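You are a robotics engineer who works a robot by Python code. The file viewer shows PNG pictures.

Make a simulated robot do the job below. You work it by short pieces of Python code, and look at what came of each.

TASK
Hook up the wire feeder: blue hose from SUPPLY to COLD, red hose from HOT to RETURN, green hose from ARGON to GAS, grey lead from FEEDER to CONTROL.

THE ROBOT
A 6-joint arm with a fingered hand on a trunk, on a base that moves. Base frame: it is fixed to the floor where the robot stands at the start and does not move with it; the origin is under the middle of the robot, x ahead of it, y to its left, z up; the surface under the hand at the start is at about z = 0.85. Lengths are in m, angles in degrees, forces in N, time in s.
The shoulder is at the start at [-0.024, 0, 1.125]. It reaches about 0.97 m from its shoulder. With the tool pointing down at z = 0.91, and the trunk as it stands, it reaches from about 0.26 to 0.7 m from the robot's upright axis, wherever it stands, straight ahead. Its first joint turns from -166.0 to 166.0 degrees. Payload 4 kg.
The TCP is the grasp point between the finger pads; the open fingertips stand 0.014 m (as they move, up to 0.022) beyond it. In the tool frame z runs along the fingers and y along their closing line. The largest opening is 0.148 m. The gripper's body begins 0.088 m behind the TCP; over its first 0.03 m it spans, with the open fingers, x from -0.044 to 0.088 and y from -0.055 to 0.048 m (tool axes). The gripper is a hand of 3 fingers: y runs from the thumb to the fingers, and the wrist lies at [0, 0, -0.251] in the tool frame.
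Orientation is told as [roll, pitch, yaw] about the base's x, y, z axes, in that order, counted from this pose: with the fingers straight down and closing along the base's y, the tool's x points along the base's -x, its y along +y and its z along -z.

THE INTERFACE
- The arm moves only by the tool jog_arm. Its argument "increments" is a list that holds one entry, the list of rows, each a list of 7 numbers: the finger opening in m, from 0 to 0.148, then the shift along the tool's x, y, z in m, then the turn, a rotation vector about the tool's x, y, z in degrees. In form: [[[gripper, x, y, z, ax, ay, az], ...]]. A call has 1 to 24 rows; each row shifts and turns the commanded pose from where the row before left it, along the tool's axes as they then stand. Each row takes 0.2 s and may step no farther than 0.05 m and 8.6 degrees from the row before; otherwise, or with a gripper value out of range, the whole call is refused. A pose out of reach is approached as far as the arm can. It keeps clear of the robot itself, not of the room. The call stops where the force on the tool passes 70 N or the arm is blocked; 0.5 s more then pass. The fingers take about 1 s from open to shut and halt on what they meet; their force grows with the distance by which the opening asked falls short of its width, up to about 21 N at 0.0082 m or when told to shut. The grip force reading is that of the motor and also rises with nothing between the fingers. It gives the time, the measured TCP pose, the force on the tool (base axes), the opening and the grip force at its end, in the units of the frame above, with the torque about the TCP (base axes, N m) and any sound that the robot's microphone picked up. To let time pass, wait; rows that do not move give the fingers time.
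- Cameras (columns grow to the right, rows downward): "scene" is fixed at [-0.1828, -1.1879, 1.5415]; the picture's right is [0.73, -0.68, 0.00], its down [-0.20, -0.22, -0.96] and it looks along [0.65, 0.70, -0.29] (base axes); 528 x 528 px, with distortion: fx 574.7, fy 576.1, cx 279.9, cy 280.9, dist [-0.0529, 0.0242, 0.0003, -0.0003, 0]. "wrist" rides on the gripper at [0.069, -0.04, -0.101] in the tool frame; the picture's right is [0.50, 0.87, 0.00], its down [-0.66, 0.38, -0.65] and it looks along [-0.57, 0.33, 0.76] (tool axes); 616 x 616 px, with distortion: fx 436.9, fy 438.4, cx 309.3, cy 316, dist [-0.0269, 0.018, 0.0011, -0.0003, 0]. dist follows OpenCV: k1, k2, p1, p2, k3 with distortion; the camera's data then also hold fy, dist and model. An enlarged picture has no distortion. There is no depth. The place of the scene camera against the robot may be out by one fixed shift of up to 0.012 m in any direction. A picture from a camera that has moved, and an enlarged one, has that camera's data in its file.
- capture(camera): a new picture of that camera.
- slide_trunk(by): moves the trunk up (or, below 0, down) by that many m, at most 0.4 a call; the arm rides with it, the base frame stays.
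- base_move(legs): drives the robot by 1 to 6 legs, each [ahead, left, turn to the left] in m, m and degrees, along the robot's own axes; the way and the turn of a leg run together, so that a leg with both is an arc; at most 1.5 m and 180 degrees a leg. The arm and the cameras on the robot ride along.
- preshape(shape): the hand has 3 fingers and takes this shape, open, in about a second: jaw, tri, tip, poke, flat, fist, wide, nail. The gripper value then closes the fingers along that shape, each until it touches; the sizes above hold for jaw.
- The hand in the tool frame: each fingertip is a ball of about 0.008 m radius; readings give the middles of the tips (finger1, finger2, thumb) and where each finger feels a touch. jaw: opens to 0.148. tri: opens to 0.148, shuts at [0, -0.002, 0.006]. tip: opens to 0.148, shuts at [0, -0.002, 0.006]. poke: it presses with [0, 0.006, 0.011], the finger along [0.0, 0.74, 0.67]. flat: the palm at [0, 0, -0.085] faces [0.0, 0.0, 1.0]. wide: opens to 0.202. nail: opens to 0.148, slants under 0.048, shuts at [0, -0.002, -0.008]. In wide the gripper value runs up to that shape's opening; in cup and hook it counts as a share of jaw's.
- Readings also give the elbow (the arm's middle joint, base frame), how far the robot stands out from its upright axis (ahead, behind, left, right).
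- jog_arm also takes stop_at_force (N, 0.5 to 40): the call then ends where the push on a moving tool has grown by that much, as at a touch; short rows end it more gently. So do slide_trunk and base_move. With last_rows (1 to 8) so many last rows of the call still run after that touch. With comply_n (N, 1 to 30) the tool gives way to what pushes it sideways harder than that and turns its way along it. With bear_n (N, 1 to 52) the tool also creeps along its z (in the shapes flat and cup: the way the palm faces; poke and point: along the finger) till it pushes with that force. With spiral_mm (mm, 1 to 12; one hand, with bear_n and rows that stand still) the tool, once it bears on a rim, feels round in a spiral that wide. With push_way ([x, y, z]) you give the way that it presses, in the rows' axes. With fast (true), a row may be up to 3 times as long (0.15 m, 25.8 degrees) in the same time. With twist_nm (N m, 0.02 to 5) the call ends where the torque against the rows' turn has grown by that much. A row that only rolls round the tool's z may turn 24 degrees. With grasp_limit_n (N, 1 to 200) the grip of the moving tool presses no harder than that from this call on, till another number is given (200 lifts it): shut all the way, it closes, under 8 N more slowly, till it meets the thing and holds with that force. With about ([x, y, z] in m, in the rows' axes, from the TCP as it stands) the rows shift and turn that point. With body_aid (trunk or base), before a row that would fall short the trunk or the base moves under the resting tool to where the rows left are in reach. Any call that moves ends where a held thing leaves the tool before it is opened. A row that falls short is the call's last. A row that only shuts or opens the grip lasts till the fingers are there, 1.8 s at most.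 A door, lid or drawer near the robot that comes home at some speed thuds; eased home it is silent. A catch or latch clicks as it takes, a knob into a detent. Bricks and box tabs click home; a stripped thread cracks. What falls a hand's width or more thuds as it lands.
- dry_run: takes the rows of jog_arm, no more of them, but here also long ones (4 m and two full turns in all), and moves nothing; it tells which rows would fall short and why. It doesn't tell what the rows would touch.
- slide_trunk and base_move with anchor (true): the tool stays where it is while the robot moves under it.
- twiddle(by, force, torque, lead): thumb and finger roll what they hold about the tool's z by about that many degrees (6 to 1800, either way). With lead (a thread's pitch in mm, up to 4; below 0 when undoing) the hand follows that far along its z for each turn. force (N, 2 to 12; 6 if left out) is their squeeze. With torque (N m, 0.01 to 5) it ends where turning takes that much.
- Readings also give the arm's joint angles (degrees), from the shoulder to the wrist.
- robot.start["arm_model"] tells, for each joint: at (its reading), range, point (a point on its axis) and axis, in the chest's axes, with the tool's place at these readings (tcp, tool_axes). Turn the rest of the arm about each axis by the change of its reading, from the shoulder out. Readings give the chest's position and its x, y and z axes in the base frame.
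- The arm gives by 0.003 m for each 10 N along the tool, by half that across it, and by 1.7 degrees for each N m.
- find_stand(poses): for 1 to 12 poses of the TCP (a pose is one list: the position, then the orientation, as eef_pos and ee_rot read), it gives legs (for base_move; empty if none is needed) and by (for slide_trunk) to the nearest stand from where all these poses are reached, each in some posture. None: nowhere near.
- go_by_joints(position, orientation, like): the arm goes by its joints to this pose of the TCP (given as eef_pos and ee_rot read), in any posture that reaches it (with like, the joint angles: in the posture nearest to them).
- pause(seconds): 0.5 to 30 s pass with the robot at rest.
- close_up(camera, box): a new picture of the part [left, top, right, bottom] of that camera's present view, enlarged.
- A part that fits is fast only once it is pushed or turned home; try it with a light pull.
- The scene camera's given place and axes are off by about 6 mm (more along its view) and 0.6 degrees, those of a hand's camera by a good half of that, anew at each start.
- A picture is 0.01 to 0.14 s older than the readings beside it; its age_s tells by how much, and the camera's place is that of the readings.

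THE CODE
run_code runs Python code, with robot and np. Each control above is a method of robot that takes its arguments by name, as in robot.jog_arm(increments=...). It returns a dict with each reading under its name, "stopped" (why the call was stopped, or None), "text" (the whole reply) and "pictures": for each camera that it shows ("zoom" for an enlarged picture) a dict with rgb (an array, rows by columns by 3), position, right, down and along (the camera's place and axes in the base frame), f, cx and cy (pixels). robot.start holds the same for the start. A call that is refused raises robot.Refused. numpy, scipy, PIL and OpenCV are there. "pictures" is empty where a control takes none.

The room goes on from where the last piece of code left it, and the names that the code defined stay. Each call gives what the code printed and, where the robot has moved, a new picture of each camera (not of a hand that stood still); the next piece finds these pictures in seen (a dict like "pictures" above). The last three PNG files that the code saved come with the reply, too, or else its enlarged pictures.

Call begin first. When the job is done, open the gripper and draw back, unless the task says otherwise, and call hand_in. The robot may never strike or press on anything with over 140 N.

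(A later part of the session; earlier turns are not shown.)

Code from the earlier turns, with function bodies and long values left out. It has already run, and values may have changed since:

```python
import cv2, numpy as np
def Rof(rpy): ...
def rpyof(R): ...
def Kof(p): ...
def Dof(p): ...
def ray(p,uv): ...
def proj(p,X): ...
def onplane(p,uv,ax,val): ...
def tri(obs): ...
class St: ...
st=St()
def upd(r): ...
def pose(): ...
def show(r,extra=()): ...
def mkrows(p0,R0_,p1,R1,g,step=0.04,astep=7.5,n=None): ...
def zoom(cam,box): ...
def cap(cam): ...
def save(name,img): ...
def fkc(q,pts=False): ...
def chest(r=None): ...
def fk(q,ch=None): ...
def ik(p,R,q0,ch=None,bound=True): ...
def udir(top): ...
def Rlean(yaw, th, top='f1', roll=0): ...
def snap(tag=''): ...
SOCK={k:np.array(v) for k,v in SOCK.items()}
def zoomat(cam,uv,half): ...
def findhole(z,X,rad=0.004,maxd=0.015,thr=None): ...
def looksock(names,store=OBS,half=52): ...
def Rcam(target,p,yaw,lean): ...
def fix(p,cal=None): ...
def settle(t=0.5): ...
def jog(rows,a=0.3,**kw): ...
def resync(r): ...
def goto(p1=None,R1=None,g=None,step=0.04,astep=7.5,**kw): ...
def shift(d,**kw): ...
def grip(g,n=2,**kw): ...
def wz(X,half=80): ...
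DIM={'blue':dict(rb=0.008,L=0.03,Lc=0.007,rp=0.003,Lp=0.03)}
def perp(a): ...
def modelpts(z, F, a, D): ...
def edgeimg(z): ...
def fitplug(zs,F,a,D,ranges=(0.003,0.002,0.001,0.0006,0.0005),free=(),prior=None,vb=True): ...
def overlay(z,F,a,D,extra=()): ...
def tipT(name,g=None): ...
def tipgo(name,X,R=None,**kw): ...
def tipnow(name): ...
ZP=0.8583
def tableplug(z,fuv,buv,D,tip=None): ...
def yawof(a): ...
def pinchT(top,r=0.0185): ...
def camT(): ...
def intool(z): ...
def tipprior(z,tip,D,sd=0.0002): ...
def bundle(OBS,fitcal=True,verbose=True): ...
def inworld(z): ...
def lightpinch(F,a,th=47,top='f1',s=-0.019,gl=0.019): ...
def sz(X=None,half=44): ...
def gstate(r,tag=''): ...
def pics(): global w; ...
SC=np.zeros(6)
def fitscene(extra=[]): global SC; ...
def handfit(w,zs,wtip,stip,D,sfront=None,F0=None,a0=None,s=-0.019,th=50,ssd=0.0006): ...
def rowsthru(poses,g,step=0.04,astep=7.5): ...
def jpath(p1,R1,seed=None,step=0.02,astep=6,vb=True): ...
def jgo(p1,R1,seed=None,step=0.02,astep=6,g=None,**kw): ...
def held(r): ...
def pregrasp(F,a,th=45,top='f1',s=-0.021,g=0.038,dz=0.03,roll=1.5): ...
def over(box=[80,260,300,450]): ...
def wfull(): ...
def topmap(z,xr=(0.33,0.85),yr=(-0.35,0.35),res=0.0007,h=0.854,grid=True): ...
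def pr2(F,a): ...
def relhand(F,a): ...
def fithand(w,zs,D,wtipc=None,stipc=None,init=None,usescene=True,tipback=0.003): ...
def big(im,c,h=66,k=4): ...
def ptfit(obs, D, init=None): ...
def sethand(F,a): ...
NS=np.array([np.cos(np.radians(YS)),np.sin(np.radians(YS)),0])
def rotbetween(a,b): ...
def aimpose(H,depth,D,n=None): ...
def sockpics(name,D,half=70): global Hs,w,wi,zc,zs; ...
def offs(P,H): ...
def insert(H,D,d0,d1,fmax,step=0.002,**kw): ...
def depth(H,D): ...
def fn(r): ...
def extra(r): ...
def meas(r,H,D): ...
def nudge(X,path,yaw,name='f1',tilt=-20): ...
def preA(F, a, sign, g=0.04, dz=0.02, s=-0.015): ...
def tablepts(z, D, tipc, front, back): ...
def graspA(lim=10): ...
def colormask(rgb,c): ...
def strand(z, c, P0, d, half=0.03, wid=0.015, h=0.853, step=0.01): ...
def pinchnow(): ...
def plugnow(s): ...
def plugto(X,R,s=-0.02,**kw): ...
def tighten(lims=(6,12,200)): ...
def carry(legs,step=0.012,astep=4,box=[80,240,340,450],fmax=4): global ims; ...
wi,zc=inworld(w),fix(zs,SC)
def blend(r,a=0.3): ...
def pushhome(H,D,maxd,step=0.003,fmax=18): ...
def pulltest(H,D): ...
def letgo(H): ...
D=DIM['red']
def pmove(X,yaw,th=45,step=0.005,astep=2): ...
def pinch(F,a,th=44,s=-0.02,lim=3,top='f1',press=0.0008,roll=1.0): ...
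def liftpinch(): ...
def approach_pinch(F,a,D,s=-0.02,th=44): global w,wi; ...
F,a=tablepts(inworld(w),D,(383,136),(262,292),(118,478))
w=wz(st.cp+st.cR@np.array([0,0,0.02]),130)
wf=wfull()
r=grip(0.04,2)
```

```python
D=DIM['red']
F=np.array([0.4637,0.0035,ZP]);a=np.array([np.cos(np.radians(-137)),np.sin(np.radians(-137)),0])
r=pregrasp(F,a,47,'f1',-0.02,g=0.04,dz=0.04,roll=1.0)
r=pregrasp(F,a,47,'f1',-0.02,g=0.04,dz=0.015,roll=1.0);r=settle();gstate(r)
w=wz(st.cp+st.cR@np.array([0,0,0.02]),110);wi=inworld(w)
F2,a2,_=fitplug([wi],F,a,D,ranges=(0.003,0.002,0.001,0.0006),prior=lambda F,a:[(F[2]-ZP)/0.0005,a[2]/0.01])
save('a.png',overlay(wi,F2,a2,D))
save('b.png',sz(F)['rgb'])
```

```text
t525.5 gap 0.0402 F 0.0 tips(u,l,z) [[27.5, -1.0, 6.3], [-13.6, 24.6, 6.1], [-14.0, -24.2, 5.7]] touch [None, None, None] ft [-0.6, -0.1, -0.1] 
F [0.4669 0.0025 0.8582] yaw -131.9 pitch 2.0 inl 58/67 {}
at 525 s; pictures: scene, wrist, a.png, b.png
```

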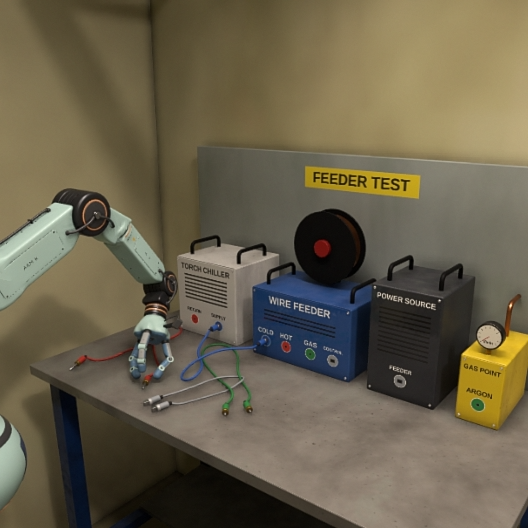

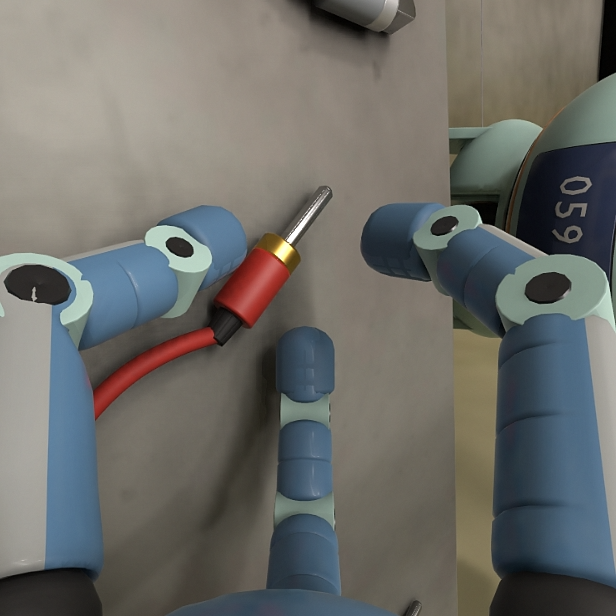

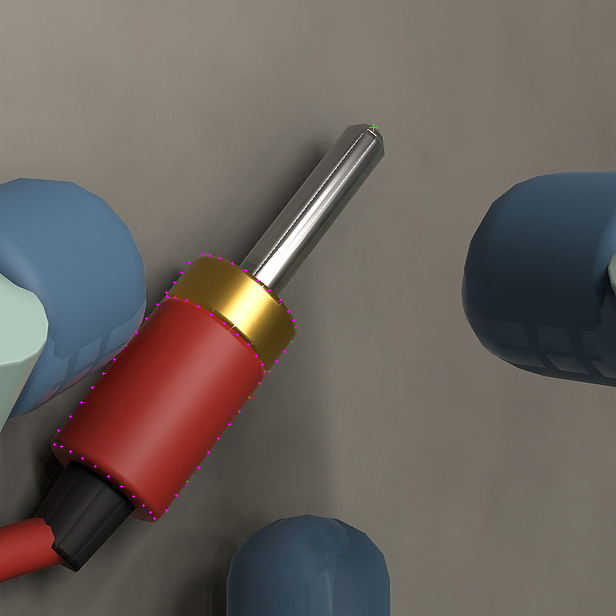

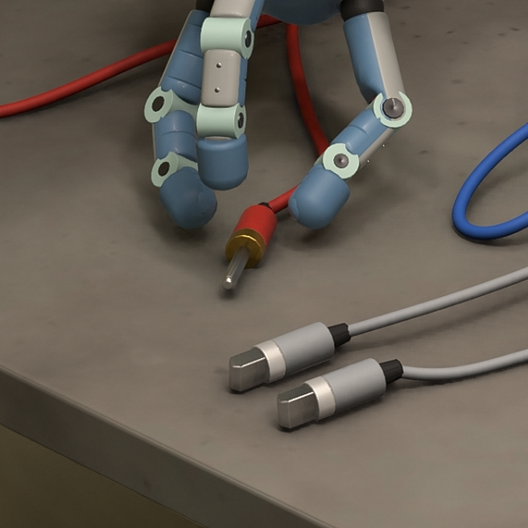

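```python
F,a=F2.copy(),np.array([a2[0],a2[1],0])/np.linalg.norm(a2[:2])
r=pregrasp(F,a,47,'f1',-0.019,g=0.034,dz=0.009,roll=1.0)
r=goto(st.gp+[0,0,0.005],g=0.029,a=0.2)
r=grip(0.025,2);gstate(r)
r=shift([0,0,-0.009],step=0.001,stop_at_force=2.5);gstate(r);print('touch at',(st.cp-st.gp)*1000)
r=goto(st.cp+[0,0,-0.002],a=0);gstate(r)
for g in (0.0218,0.0186):
    r=grip(g,2);gstate(r,g)
    print('tips world z',((np.array(r['fingertips'])@Rof(r['ee_rot']).T+r['eef_pos'])[:,2]).round(4))
w=wz(st.cp+st.cR@np.array([0,0,0.02]),110);save('a.png',w['rgb']);save('b.png',sz(F)['rgb'])
```

```text
t527.4 gap 0.0243 F 0.0 tips(u,l,z) [[20.6, 0.1, 6.6], [-9.1, 17.3, 6.0], [-9.8, -18.2, 5.1]] touch [None, None, None] ft [0.0, -0.1, 0.5] 
STOPPED stopped in row 5: the force on the tool changed by as much as was asked; the commanded pose now lies on the row's line, as far along as the tool got
 t529.0 gap 0.0243 F 0.1 tips(u,l,z) [[19.7, 1.0, 6.2], [-10.5, 18.3, 6.7], [-10.0, -17.3, 6.4]] touch [None, None, [-5.3, 1.4, 8.7]] ft [0.7, 0.3, 1.7] stopped in row 5: the force on the tool changed by as much as was asked; the commanded pose now lies on the row's line, as far along as the tool got
touch at [-0.5568 -0.7701  2.5446]
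 t529.3 gap 0.0247 F 0.1 tips(u,l,z) [[19.7, 1.0, 6.2], [-10.5, 18.3, 6.7], [-10.0, -17.3, 6.4]] touch [None, [-5.4, -1.5, 5.6], [-5.2, 1.7, 9.2]] ft [0.2, -1.0, 5.3] 
0.0218 t530.4 gap 0.0216 F 0.9 tips(u,l,z) [[15.7, -0.0, 5.1], [-8.5, 15.1, 4.8], [-8.3, -14.7, 5.5]] touch [None, [-0.3, -6.2, 0.9], [-3.3, 4.7, 4.5]] ft [-0.1, 0.7, 2.2] 
tips world z [0.8775 0.8597 0.8599]
0.0186 t531.5 gap 0.0195 F 3.0 tips(u,l,z) [[12.0, -0.7, 4.0], [-8.4, 14.2, 4.7], [-7.8, -14.5, 4.6]] touch [None, [0.8, -5.9, 2.2], [-0.8, 7.4, 1.4]] ft [-0.1, 1.1, 0.9] 
tips world z [0.8752 0.8595 0.8605]
at 532 s; pictures: scene, wrist, a.png, b.png
```

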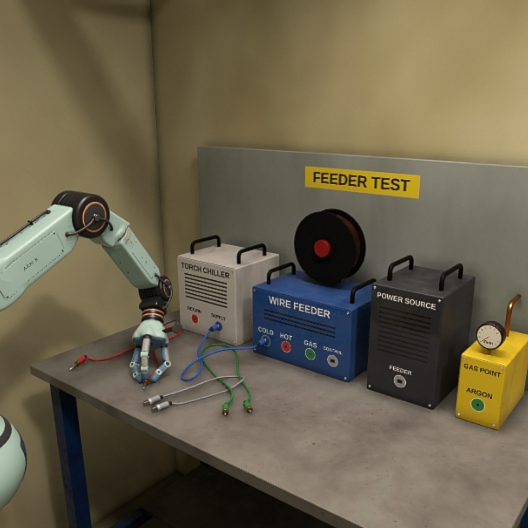

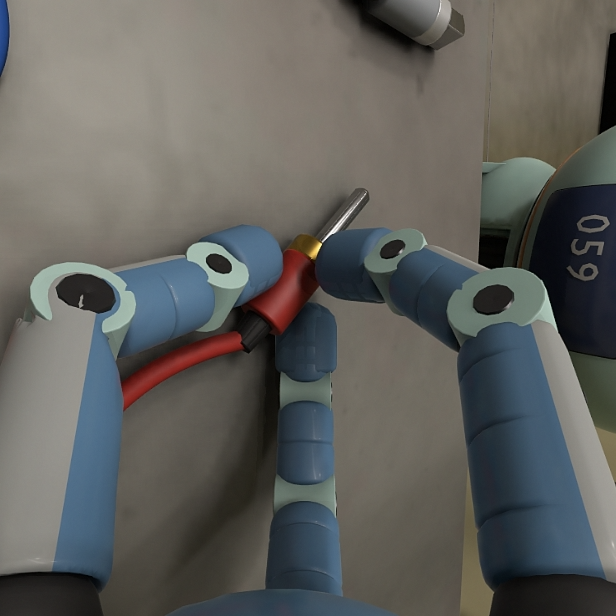

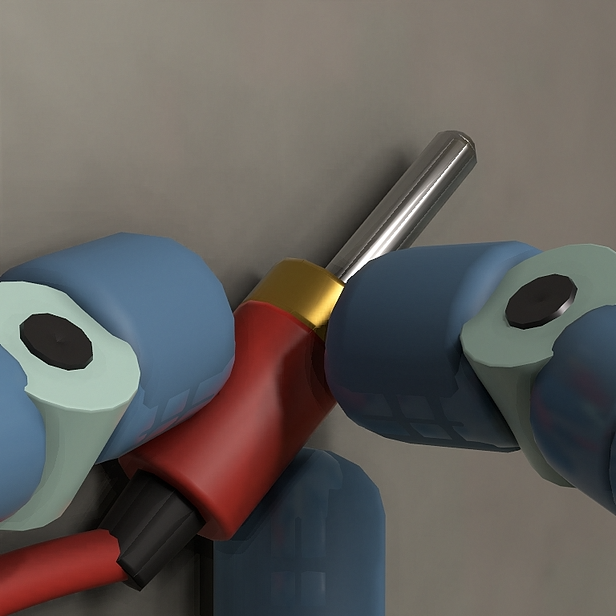

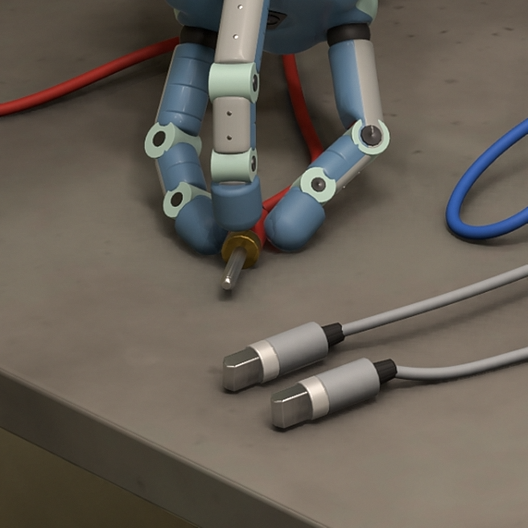

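```python
st.Ft=st.cR.T@(np.array([F[0],F[1],ZP+0.000])-(st.cp+[0,0,0.001]));st.at=st.cR.T@a
r=liftpinch()
r=settle(1.0);gstate(r)
w=wz(st.cp+st.cR@np.array([0,0,0.02]),110);save('a.png',w['rgb']);save('b.png',sz(F)['rgb'])
```

```text
t533.0 gap 0.0183 F 0.2 tips(u,l,z) [[15.4, 0.1, 5.0], [-8.9, 14.6, 5.2], [-8.1, -14.1, 6.4]] touch [None, [-0.8, -6.8, 2.5], [-1.4, 6.1, -0.2]] ft [0.2, 0.3, -0.6] 
STOPPED stopped in row 3: the held thing left the tool; the commanded pose is now the measured one
 t534.4 gap 0.019 F 0.1 tips(u,l,z) [[17.1, 0.4, 5.1], [-8.0, 15.8, 5.9], [-8.1, -14.1, 6.4]] touch [None, None, None] ft [-0.2, -0.3, 0.1] stopped in row 3: the held thing left the tool; the commanded pose is now the measured one
 t535.4 gap 0.019 F 0.0 tips(u,l,z) [[17.1, 0.4, 5.1], [-8.0, 15.8, 5.9], [-8.1, -14.1, 6.4]] touch [None, None, None] ft [0.0, -0.1, 0.1]
at 535 s; pictures: scene, wrist, a.png, b.png
```

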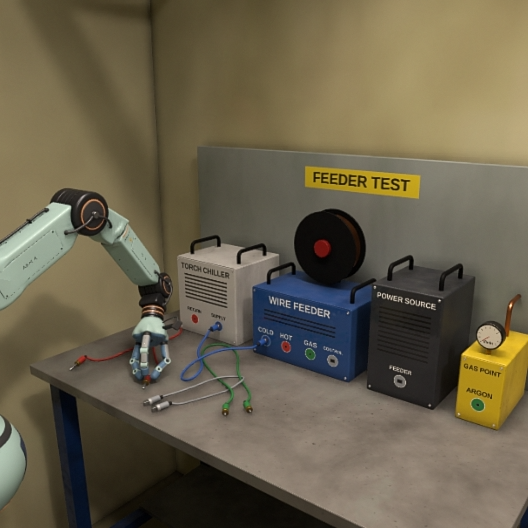

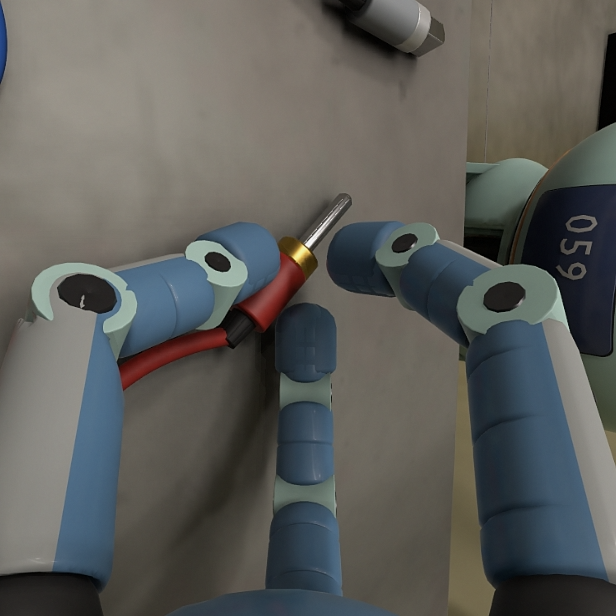

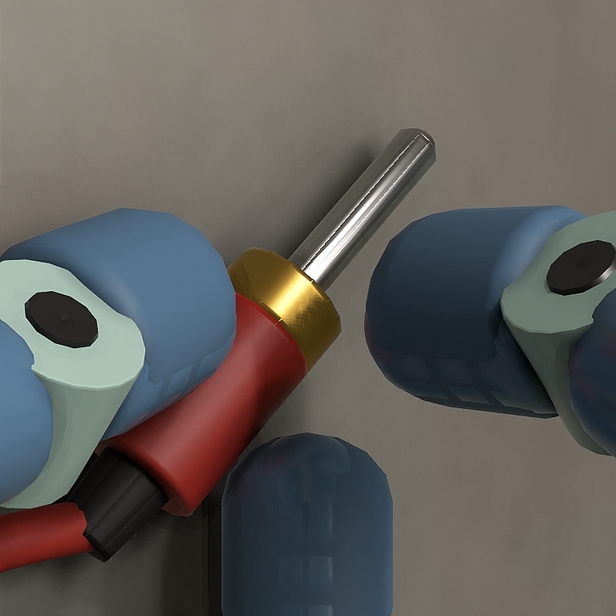

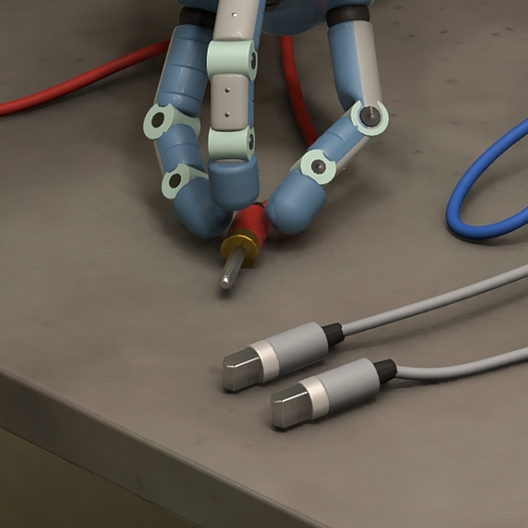

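```python
def tipsz(r): return ((np.array(r['fingertips'])@Rof(r['ee_rot']).T+r['eef_pos'])[:,2]).round(4)
r=grip(0.026,2)
r=goto(st.gp+[0,0,0.005],st.gR,a=0.2)
r=shift([0,0,-0.009],step=0.001,stop_at_force=2.5);gstate(r);print('touch at',(st.cp-st.gp)*1000)
r=goto(st.cp+[0,0,-0.0025],a=0);gstate(r)
for g in (0.0195,0.016):
    r=grip(g,2);gstate(r,g)
    for i in range(2):
        r=settle(0.7);gstate(r,g);print(tipsz(r))
```

```text
STOPPED stopped in row 7: the force on the tool changed by as much as was asked; the commanded pose now lies on the row's line, as far along as the tool got
 t538.8 gap 0.0254 F 0.1 tips(u,l,z) [[21.3, 0.6, 6.0], [-10.1, 18.1, 6.1], [-9.6, -17.3, 5.7]] touch [None, None, [-6.0, 0.8, 8.5]] ft [0.9, 0.0, 1.0] stopped in row 7: the force on the tool changed by as much as was asked; the commanded pose now lies on the row's line, as far along as the tool got
touch at [-0.1568 -1.1701  3.0446]
 t539.3 gap 0.0261 F 0.1 tips(u,l,z) [[21.3, 0.6, 6.0], [-10.1, 18.1, 6.1], [-10.0, -17.3, 5.3]] touch [None, [-6.4, 2.4, 4.1], [-5.2, 1.5, 8.4]] ft [0.2, -0.2, 5.9] 
0.0195 t540.4 gap 0.0217 F 3.9 tips(u,l,z) [[11.0, -0.6, 2.3], [-7.7, 12.7, 3.7], [-7.8, -13.3, 5.0]] touch [None, [-0.5, -4.5, 0.8], [-1.2, 5.9, -0.3]] ft [0.1, 0.2, 2.7] 
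0.0195 t541.3 gap 0.0192 F 1.3 tips(u,l,z) [[14.1, 0.4, 5.4], [-7.6, 15.4, 5.8], [-7.8, -13.3, 5.0]] touch [None, [0.1, -6.8, -0.1], [-0.7, 5.7, 0.7]] ft [0.7, 0.1, 2.7] 
[0.8766 0.8602 0.8611]
0.0195 t542.2 gap 0.0201 F 2.2 tips(u,l,z) [[13.6, -0.0, 4.4], [-8.5, 13.8, 4.7], [-8.2, -14.6, 5.2]] touch [None, [-0.2, -6.3, 1.5], [-2.1, 4.8, 3.7]] ft [-0.1, 0.7, 1.4] 
[0.8766 0.86   0.8604]
0.016 t542.9 gap 0.0193 F 3.8 tips(u,l,z) [[10.8, -0.8, 2.4], [-7.9, 13.8, 4.9], [-8.5, -13.9, 4.4]] touch [None, [-0.4, -6.1, 0.2], [-1.1, 5.5, 2.2]] ft [-0.3, 0.8, 0.8] 
0.016 t543.6 gap 0.0194 F 4.6 tips(u,l,z) [[10.7, 0.1, 3.2], [-7.9, 13.8, 4.9], [-8.5, -13.9, 4.4]] touch [None, [-0.2, -5.8, -0.1], [-1.4, 5.6, 2.4]] ft [0.4, 0.1, 0.5] 
[0.8751 0.8602 0.8605]
0.016 t544.3 gap 0.0194 F 4.1 tips(u,l,z) [[10.7, 0.1, 3.2], [-7.9, 13.8, 4.9], [-8.5, -13.9, 4.4]] touch [None, [0.1, -5.0, -0.3], [-0.8, 5.6, 3.0]] ft [-0.8, -0.4, 1.4] 
[0.8751 0.8602 0.8605]
at 544 s; pictures: scene, wrist
```

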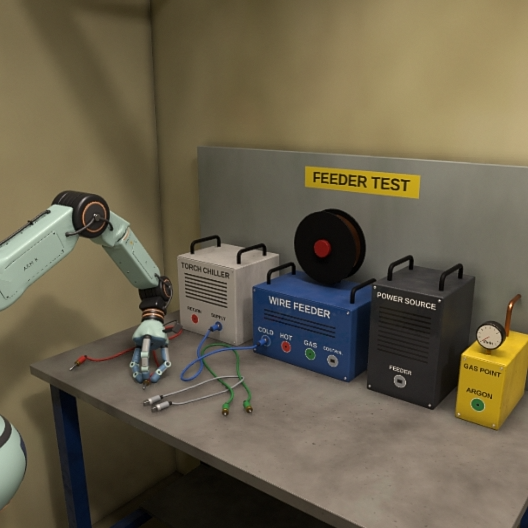

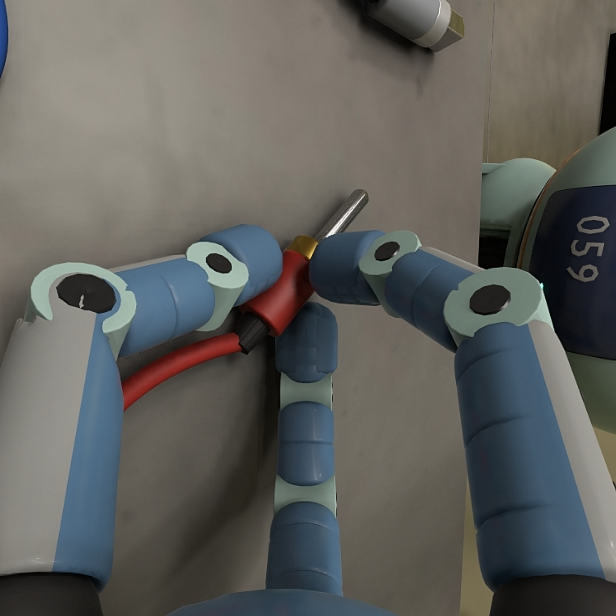

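```python
ims=[]
for i in range(8):
    r=shift([0,0,0.001 if i<5 else 0.002],step=0.001,a=0);gstate(r,i);print(tipsz(r))
    if i in(1,4,7) or not held(r):ims.append(wz(st.cp+st.cR@np.array([0,0,0.02]),110)['rgb'][::2,::2])
    if not held(r):break
save('a.png',np.hstack(ims));save('b.png',sz(F,30)['rgb'])
```

```text
0 t544.7 gap 0.0194 F 4.1 tips(u,l,z) [[10.7, 0.1, 3.2], [-7.9, 13.8, 4.9], [-8.5, -13.9, 4.4]] touch [None, [-0.3, -5.9, 0.0], [-1.6, 5.4, 3.4]] ft [0.2, 0.4, -0.7] 
[0.8752 0.8603 0.8606]
1 t545.1 gap 0.0193 F 3.9 tips(u,l,z) [[10.7, 0.1, 3.2], [-7.9, 13.8, 4.9], [-8.5, -13.9, 4.4]] touch [None, [-0.5, -6.8, 0.0], [-1.0, 5.9, 2.6]] ft [0.7, -0.9, -0.3] 
[0.8766 0.8617 0.862 ]
2 t545.6 gap 0.0193 F 3.8 tips(u,l,z) [[10.7, 0.1, 3.2], [-7.9, 13.8, 4.9], [-8.5, -13.9, 4.4]] touch [None, [-0.4, -6.3, -0.3], [0.1, 6.5, 1.6]] ft [-0.6, -0.6, -0.3] 
[0.8763 0.8614 0.8617]
3 t546.2 gap 0.0193 F 4.1 tips(u,l,z) [[10.7, 0.1, 3.2], [-7.9, 13.8, 4.9], [-8.5, -13.9, 4.4]] touch [None, [-0.6, -6.5, 0.3], [-0.5, 5.9, 1.8]] ft [0.1, 0.9, -0.7] 
[0.8778 0.8629 0.8632]
4 t546.6 gap 0.0193 F 3.8 tips(u,l,z) [[10.7, 0.1, 3.2], [-7.9, 13.8, 4.9], [-8.2, -15.0, 5.1]] touch [None, [-1.2, -7.1, 0.2], [-0.8, 7.6, 1.1]] ft [0.4, 0.3, 0.4] 
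[0.8779 0.863  0.8631]
5 t547.5 gap 0.0177 F 3.0 tips(u,l,z) [[9.8, -0.2, 2.7], [-9.0, 14.4, 5.7], [-8.0, -14.1, 6.5]] touch [None, [-0.6, -6.8, 0.2], [-1.1, 6.4, -0.5]] ft [0.5, 1.1, -1.0] 
[0.8802 0.8642 0.8648]
6 t548.5 gap 0.0177 F 3.2 tips(u,l,z) [[11.2, 0.4, 4.8], [-8.2, 13.5, 5.0], [-7.7, -14.9, 6.5]] touch [None, [-0.8, -5.9, 1.5], [-2.3, 6.8, -0.7]] ft [0.8, 0.0, -0.4] 
[0.8811 0.8666 0.8664]
7 t549.3 gap 0.0177 F 3.2 tips(u,l,z) [[11.2, 0.4, 4.8], [-8.2, 13.5, 5.0], [-7.7, -14.9, 6.5]] touch [None, [-0.4, -6.3, 1.3], [-1.3, 7.0, -1.0]] ft [-0.5, 1.1, -0.3] 
[0.8842 0.8697 0.8695]
at 549 s; pictures: scene, wrist, a.png, b.png
```

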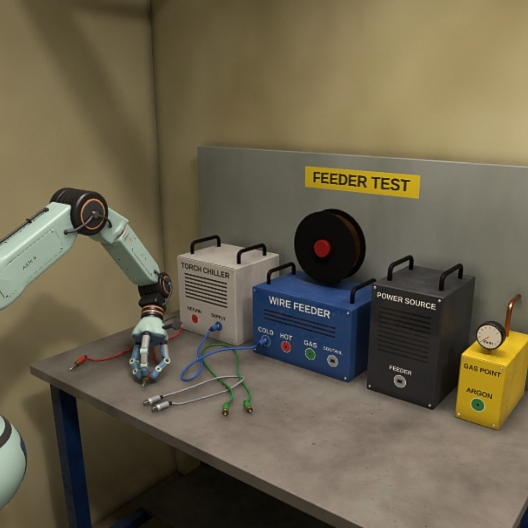

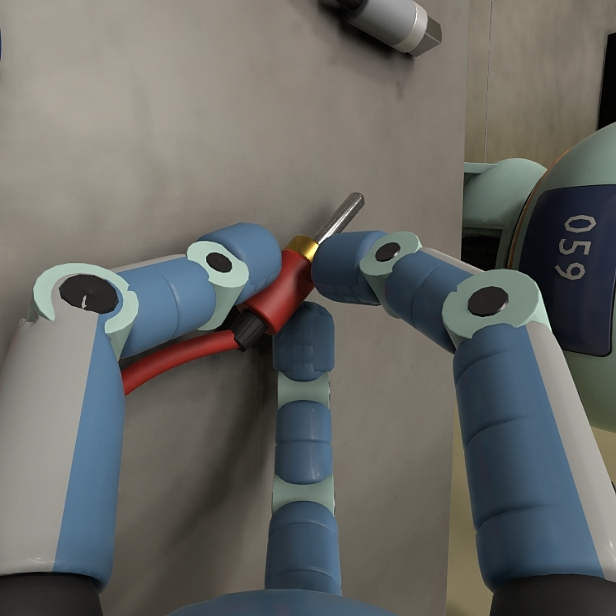

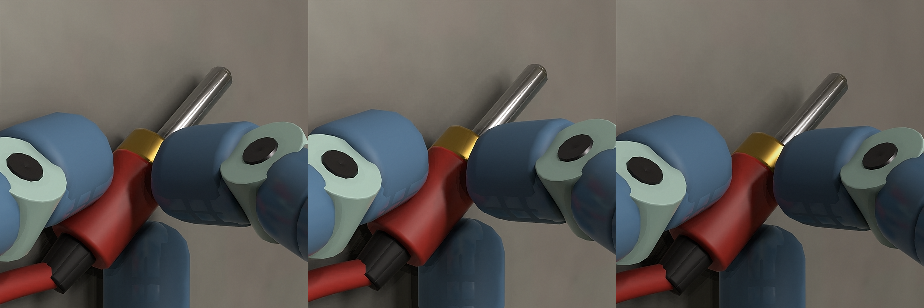

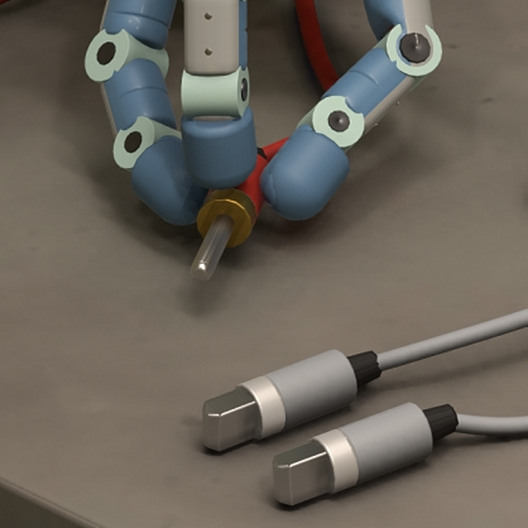

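```python
r=shift([0,0,0.010],step=0.002);gstate(r)
zs=fix(zoom('scene',[50,280,270,440]),SC)
save('a.png',zs['rgb'])
S1=fix(cap('scene'),SC)
print(strand(zs,'red',(0.52,0.21),(1,0),half=0.08,wid=0.025,h=0.858,step=0.02))
```

```text
t550.6 gap 0.0174 F 3.7 tips(u,l,z) [[11.2, 0.4, 4.8], [-8.2, 13.5, 5.0], [-7.7, -14.9, 6.5]] touch [None, [-0.5, -6.6, 0.8], [-1.0, 7.4, -0.7]] ft [0.1, -0.5, -1.0] 
[[0.44   0.2156 0.0166]
 [0.46   0.2071 0.0126]
 [0.48   0.2074 0.0127]
 [0.5    0.2114 0.0121]
 [0.52   0.2163 0.0115]
 [0.54   0.2209 0.0129]
 [0.6    0.2017 0.031 ]]
at 551 s; pictures: scene, wrist, a.png
```

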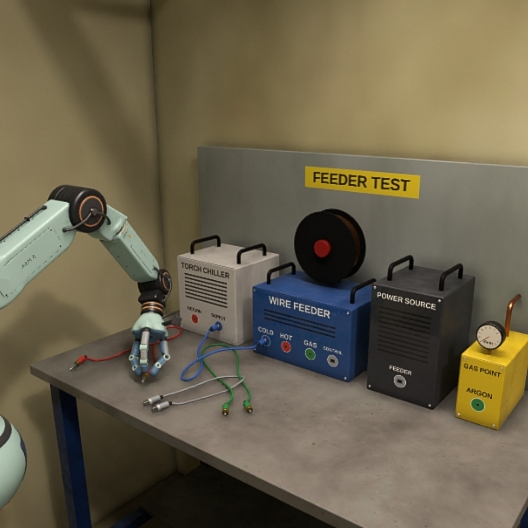

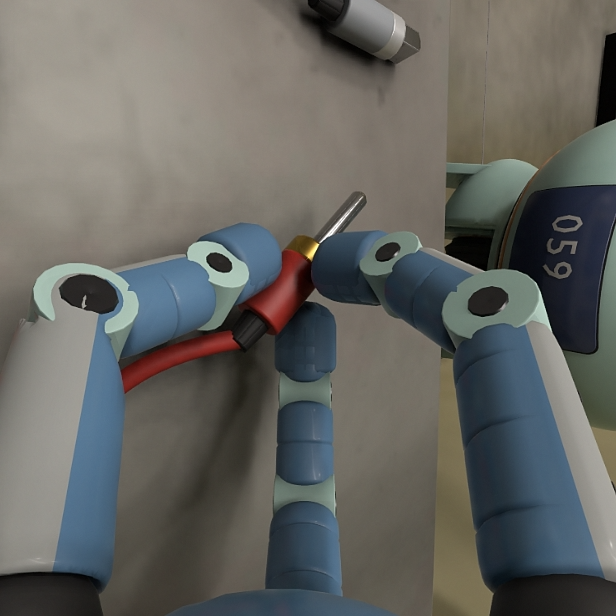

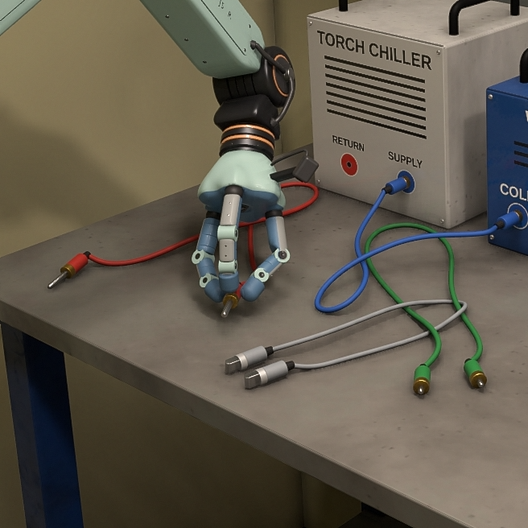

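```python
print(st.cp+st.cR@pinchnow())
for X,yaw in [([0.46,0.07,0.88],-155),([0.465,0.135,0.881],-180),([0.505,0.195,0.883],160)]:
    r=pmove(X,yaw,47,step=0.006,astep=2.2)
    if not held(r):break
print(r['joint angles'])
wf=wfull();save('a.png',topmap(wf,(0.42,0.62),(0.11,0.31),0.0004))
save('b.png',sz(None,44)['rgb'])
print(strand(wf,'red',(0.50,0.21),(1,0),half=0.05,wid=0.02,h=0.855,step=0.01))
```

```text
[0.4794 0.015  0.8804]
 t553.3 gap 0.0179 F 3.5 tips(u,l,z) [[11.2, 0.4, 4.8], [-8.2, 13.5, 5.0], [-7.7, -14.9, 6.5]] touch [None, [-0.0, -5.6, 1.2], [-0.9, 7.0, -0.1]] ft [-0.5, 0.6, -0.1] 
 t556.1 gap 0.0179 F 3.0 tips(u,l,z) [[11.2, 0.4, 4.8], [-8.2, 13.5, 5.0], [-7.7, -14.9, 6.5]] touch [None, [0.3, -6.1, 0.5], [-1.2, 7.4, -0.3]] ft [-0.4, -0.6, -0.4] 
 t559.0 gap 0.0179 F 3.0 tips(u,l,z) [[11.2, 0.4, 4.8], [-7.8, 14.2, 6.0], [-8.4, -13.8, 5.1]] touch [None, [-0.7, -5.8, -0.4], [-0.5, 6.2, 0.6]] ft [0.6, 0.6, -0.2] 
[-12.7, 57.1, 0.0, 64.6, 22.0, 92.2, -94.3]
[[0.49   0.2195 0.0166]
 [0.5    0.2178 0.0166]
 [0.51   0.2125 0.0215]
 [0.53   0.2039 0.0099]
 [0.54   0.1995 0.0095]
 [0.55   0.1962 0.0089]]
at 559 s; pictures: scene, wrist, a.png, b.png
```

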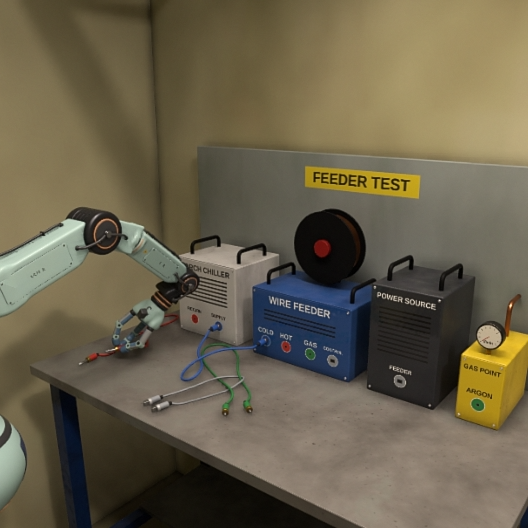

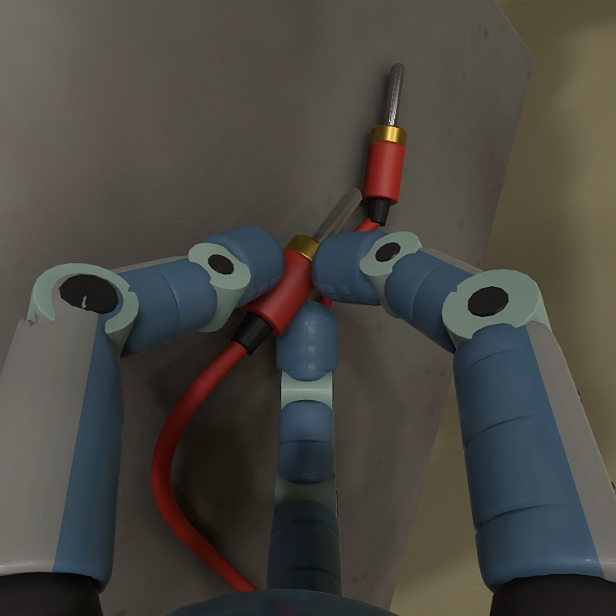

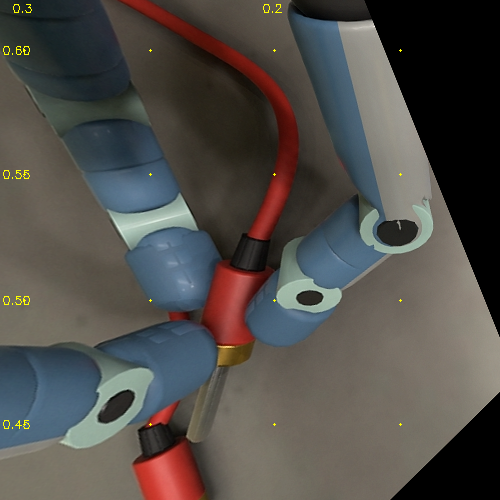

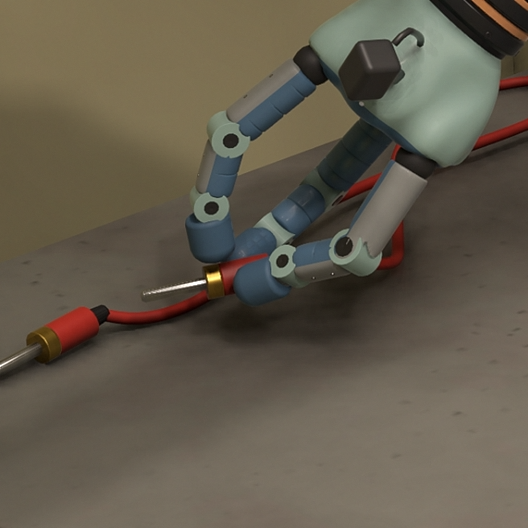

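```python
r=pmove([0.50,0.22,0.892],155,47,step=0.006,astep=2.2)
wf1=wfull()
r=pmove([0.485,0.262,0.892],155,47,step=0.006,astep=2.2)
wf=wfull();save('a.png',np.hstack([topmap(w_,(0.42,0.66),(0.15,0.35),0.0004,h=0.855) for w_ in (wf1,wf)]))
zs=sz([0.53,0.24,0.86],55);save('b.png',zs['rgb'])
```

```text
t560.7 gap 0.0172 F 2.9 tips(u,l,z) [[11.0, -0.4, 4.3], [-6.4, 13.6, 5.6], [-8.4, -13.8, 5.1]] touch [None, [-1.4, -5.3, 0.3], [-0.3, 6.5, 1.1]] ft [-0.4, -0.1, -0.3] 
 t562.8 gap 0.016 F 1.3 tips(u,l,z) [[11.8, 0.0, 4.0], [-7.2, 13.6, 5.0], [-8.5, -13.1, 5.1]] touch [None, [-1.7, -6.7, 0.9], [-0.5, 6.1, 1.6]] ft [0.2, 0.3, 0.0]
at 563 s; pictures: scene, wrist, a.png, b.png
```

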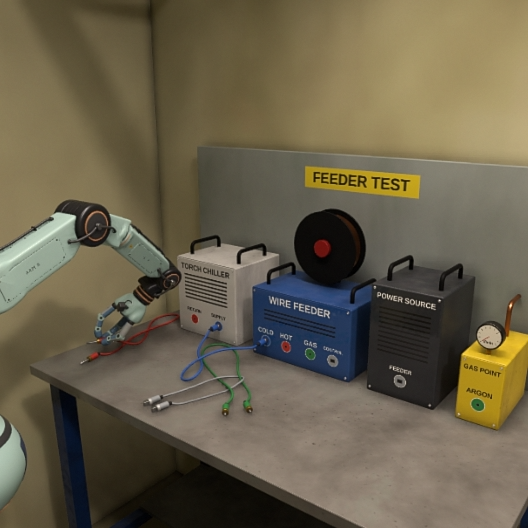

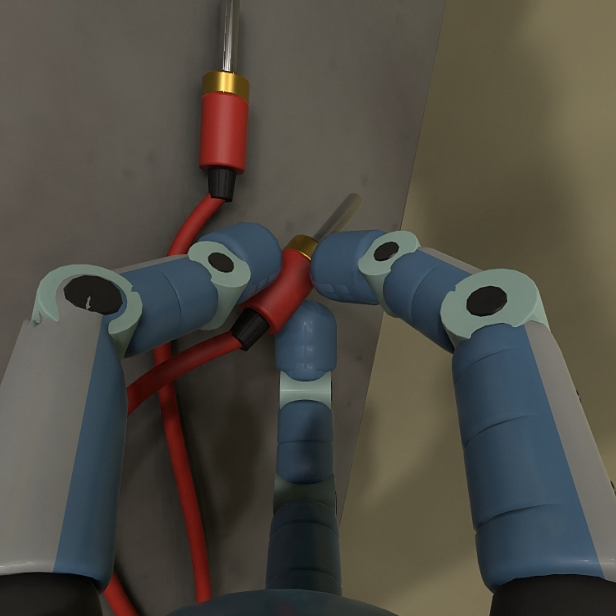

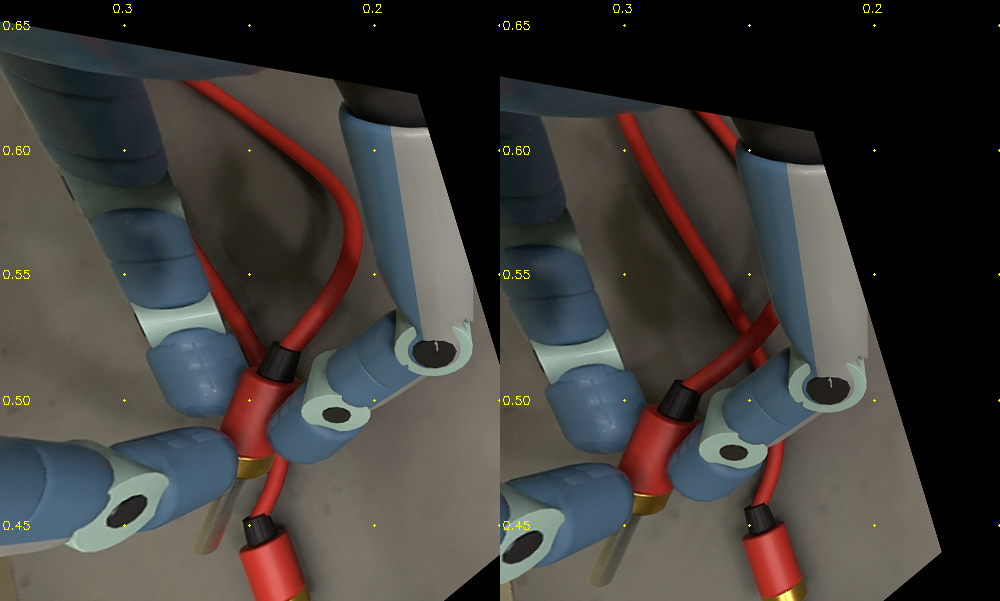

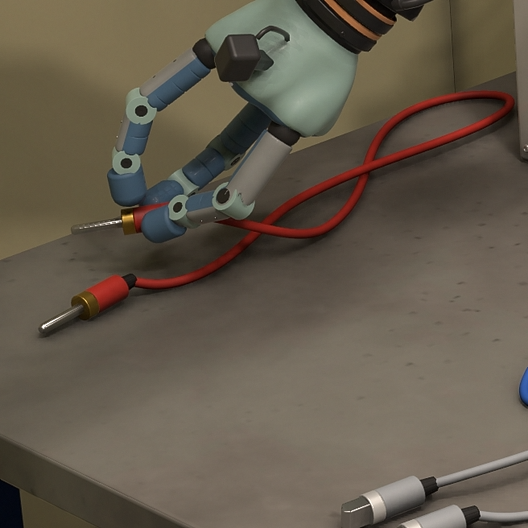

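```python
zsf=fix(zs,SC)
for h in (0.854,0.860,0.866):
    print(h);
    for z_ in (wf1,wf,zsf): print(strand(z_,'red',(0.555,0.263),(0.85,0.53),half=0.01,wid=0.012,h=h,step=0.02).round(4).tolist())
print(wf['position'],wf1['position'])
```

```text
0.854
[[0.5433, 0.2629, 0.0065], [0.5612, 0.2719, 0.0019]]
[[0.5443, 0.2613, 0.0062], [0.5613, 0.2718, 0.0064]]
[[0.5418, 0.2652, 0.006], [0.5634, 0.2684, 0.0224]]
0.86
[[0.5455, 0.2594, 0.0052]]
[[0.5452, 0.2598, 0.0058], [0.5622, 0.2703, 0.006]]
[[0.5445, 0.2609, 0.0085], [0.5629, 0.2692, 0.0209]]
0.866
[[0.5476, 0.2559, 0.0038]]
[[0.5462, 0.2582, 0.0057], [0.5632, 0.2687, 0.0058]]
[[0.5466, 0.2576, 0.0229], [0.5642, 0.2671, 0.0091]]
[0.4968 0.1795 1.0022] [0.5114 0.1379 1.0027]
at 563 s; pictures: none, as the robot has not moved
```

```python
r=pmove([0.537,0.2552,0.880],176,46,step=0.006,astep=2.5)
r=pmove([0.537,0.2552,0.8685],176,46,step=0.003)
print(tipsz(r))
save('a.png',wz(st.cp+st.cR@np.array([0,0,0.02]),150)['rgb']);save('b.png',sz(None,30)['rgb'])
```

```text
STOPPED stopped in row 9: the arm was blocked (hand on something outside); the commanded pose is now the measured one
 t565.3 gap 0.0162 F 2.9 tips(u,l,z) [[11.8, 0.0, 4.0], [-7.2, 13.6, 5.0], [-8.5, -13.1, 5.1]] touch [None, [-1.3, -6.7, 0.5], [0.1, 6.0, 1.5]] ft [0.2, -0.9, -0.4] stopped in row 9: the arm was blocked (hand on something outside); the commanded pose is now the measured one
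 t566.6 gap 0.0176 F 2.7 tips(u,l,z) [[13.9, 0.4, 4.6], [-8.0, 13.7, 4.5], [-8.5, -14.0, 5.1]] touch [None, [-0.7, -6.9, 1.2], [-0.4, 6.7, 0.8]] ft [-0.6, 0.5, 0.8] 
[0.8868 0.8712 0.8704]
at 568 s; pictures: scene, wrist, a.png, b.png
```

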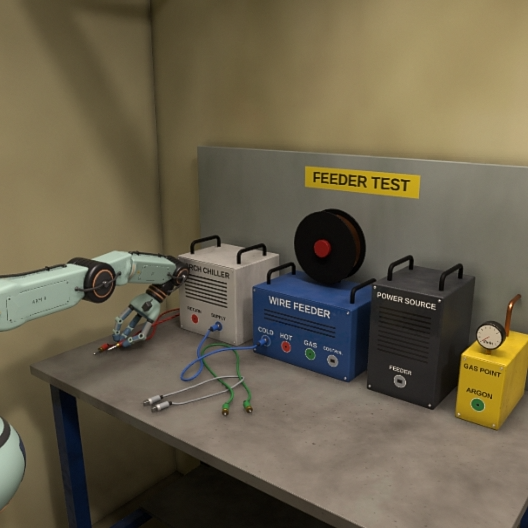

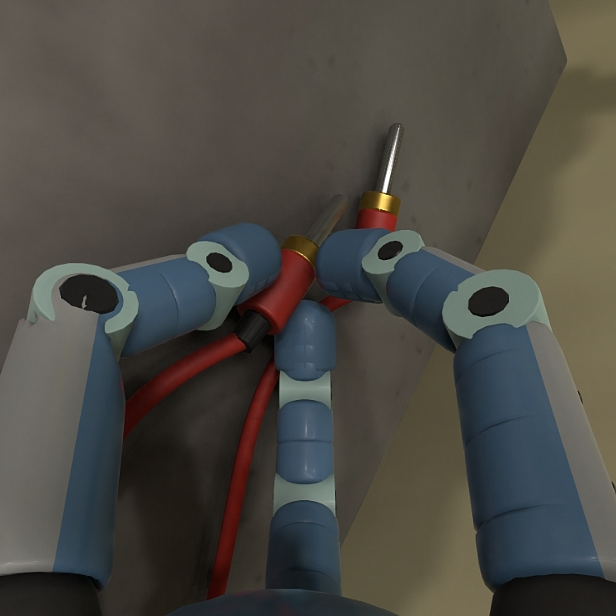

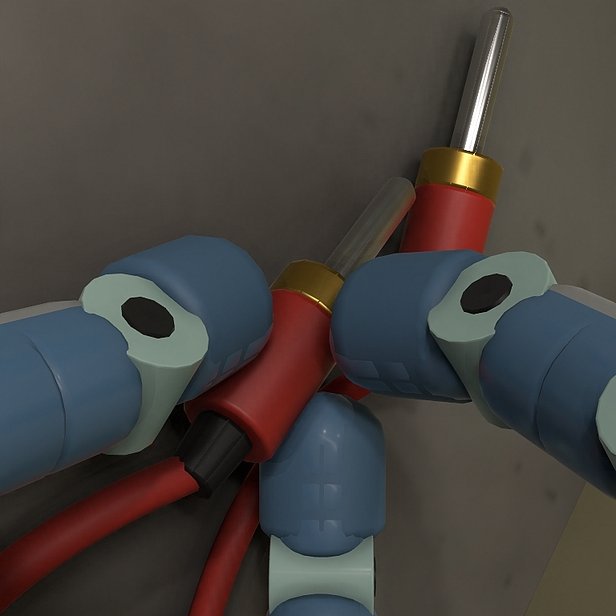

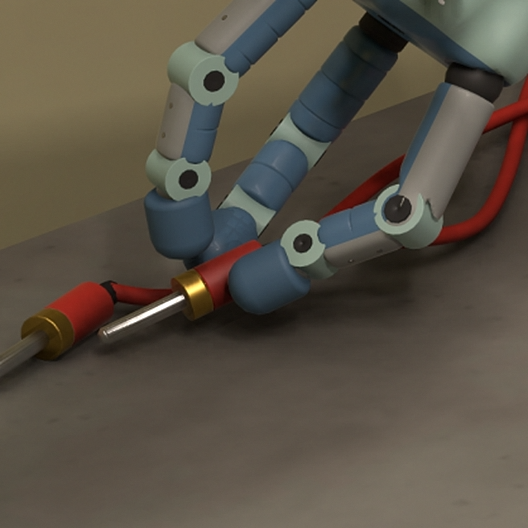

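```python
print(r['text'])
print(st.cp,np.array(r['eef_pos'])-st.cp, 'wrist',st.cp+st.cR@[0,0,-0.251], 'pinch',st.cp+st.cR@pinchnow())
save('a.png',zoom('scene',[110,210,250,350])['rgb'])
save('b.png',topmap(wfull(),(0.42,0.66),(0.15,0.35),0.0004,h=0.858))
```

```text
clock: 566.6
eef_pos: [0.5342, 0.2526, 0.8801]
ee_rot: [27.2, 38.4, 35.7]
ft_force: [-0.6, 0.5, 0.8]
wrist_torque: [0.01, -0.01, 0.0]
finger_gap: 0.0176
gripper_force: 2.7
shape: jaw
fingertips: [[0.0118, 0.0073, 0.0046], [-0.0138, 0.0079, 0.0045], [-0.0004, -0.0164, 0.0051]]
touch: [-, [-0.011, 0.0016, 0.0057], [-0.0041, -0.0108, 0.0059]]
joint angles: [-20.6, 77.8, 0.0, 22.5, 16.7, 114.5, -93.5]
elbow: [0.3992, 0.1218, 1.1229]
joints allow a turn about the tool's z of: [260.0, -70.0]
the wrist leant on something, up to 21 N
trunk travel left (down, up): [-0.275, 0.042]
robot x, y, heading: [0.0724, -0.0113, -0.2]
stands out: [0.707, 0.28, 0.341, 0.26]
chest position: [0.0127, -0.0112, 1.1282]
chest axes: [[0.9916, -0.0001, -0.1294], [0.0003, 1.0, 0.0016], [0.1294, -0.0016, 0.9916]]
stops so far: 1
[0.5349 0.2543 0.8784] [-0.0007 -0.0017  0.0017] wrist [0.7148 0.2418 1.0529] pinch [0.5372 0.254  0.8691]
at 569 s; pictures: a.png, b.png
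```

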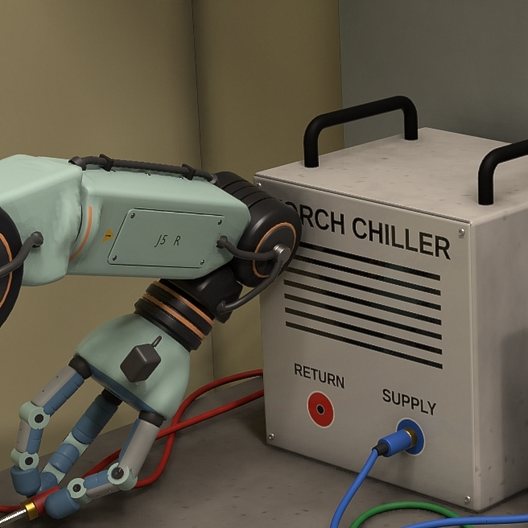

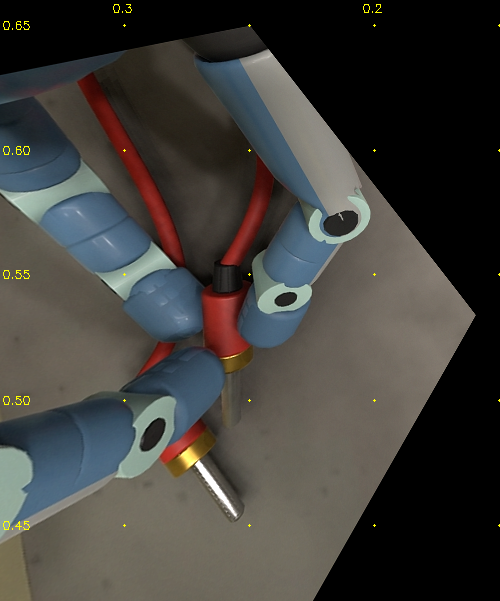

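```python
r=pmove([0.522,0.250,0.879],170,38,step=0.005,astep=2.5)
def wclear(p,R):
    # distance of the wrist centre in front of the equipment faces (need > 0.065)
    W=np.array(p)+R@[0,0,-0.251];return float((SOCK['RETURN']-W)@NS)
print(wclear(st.cp,st.cR),[l for l in r['text'].split('\n') if 'lean' in l])
wf=wfull();save('a.png',topmap(wf,(0.42,0.66),(0.17,0.37),0.0004,h=0.858))
zs=sz([0.55,0.26,0.86],55);save('b.png',zs['rgb'])
```

```text
t570.8 gap 0.0163 F 0.7 tips(u,l,z) [[13.9, 0.4, 4.6], [-8.2, 14.3, 5.9], [-8.5, -14.0, 5.1]] touch [None, [-0.3, -6.7, -0.1], [-1.3, 5.5, 2.0]] ft [-0.5, 1.5, 0.1] 
0.08395793838192499 ['the wrist leant on something, up to 28 N']
at 571 s; pictures: scene, wrist, a.png, b.png
```

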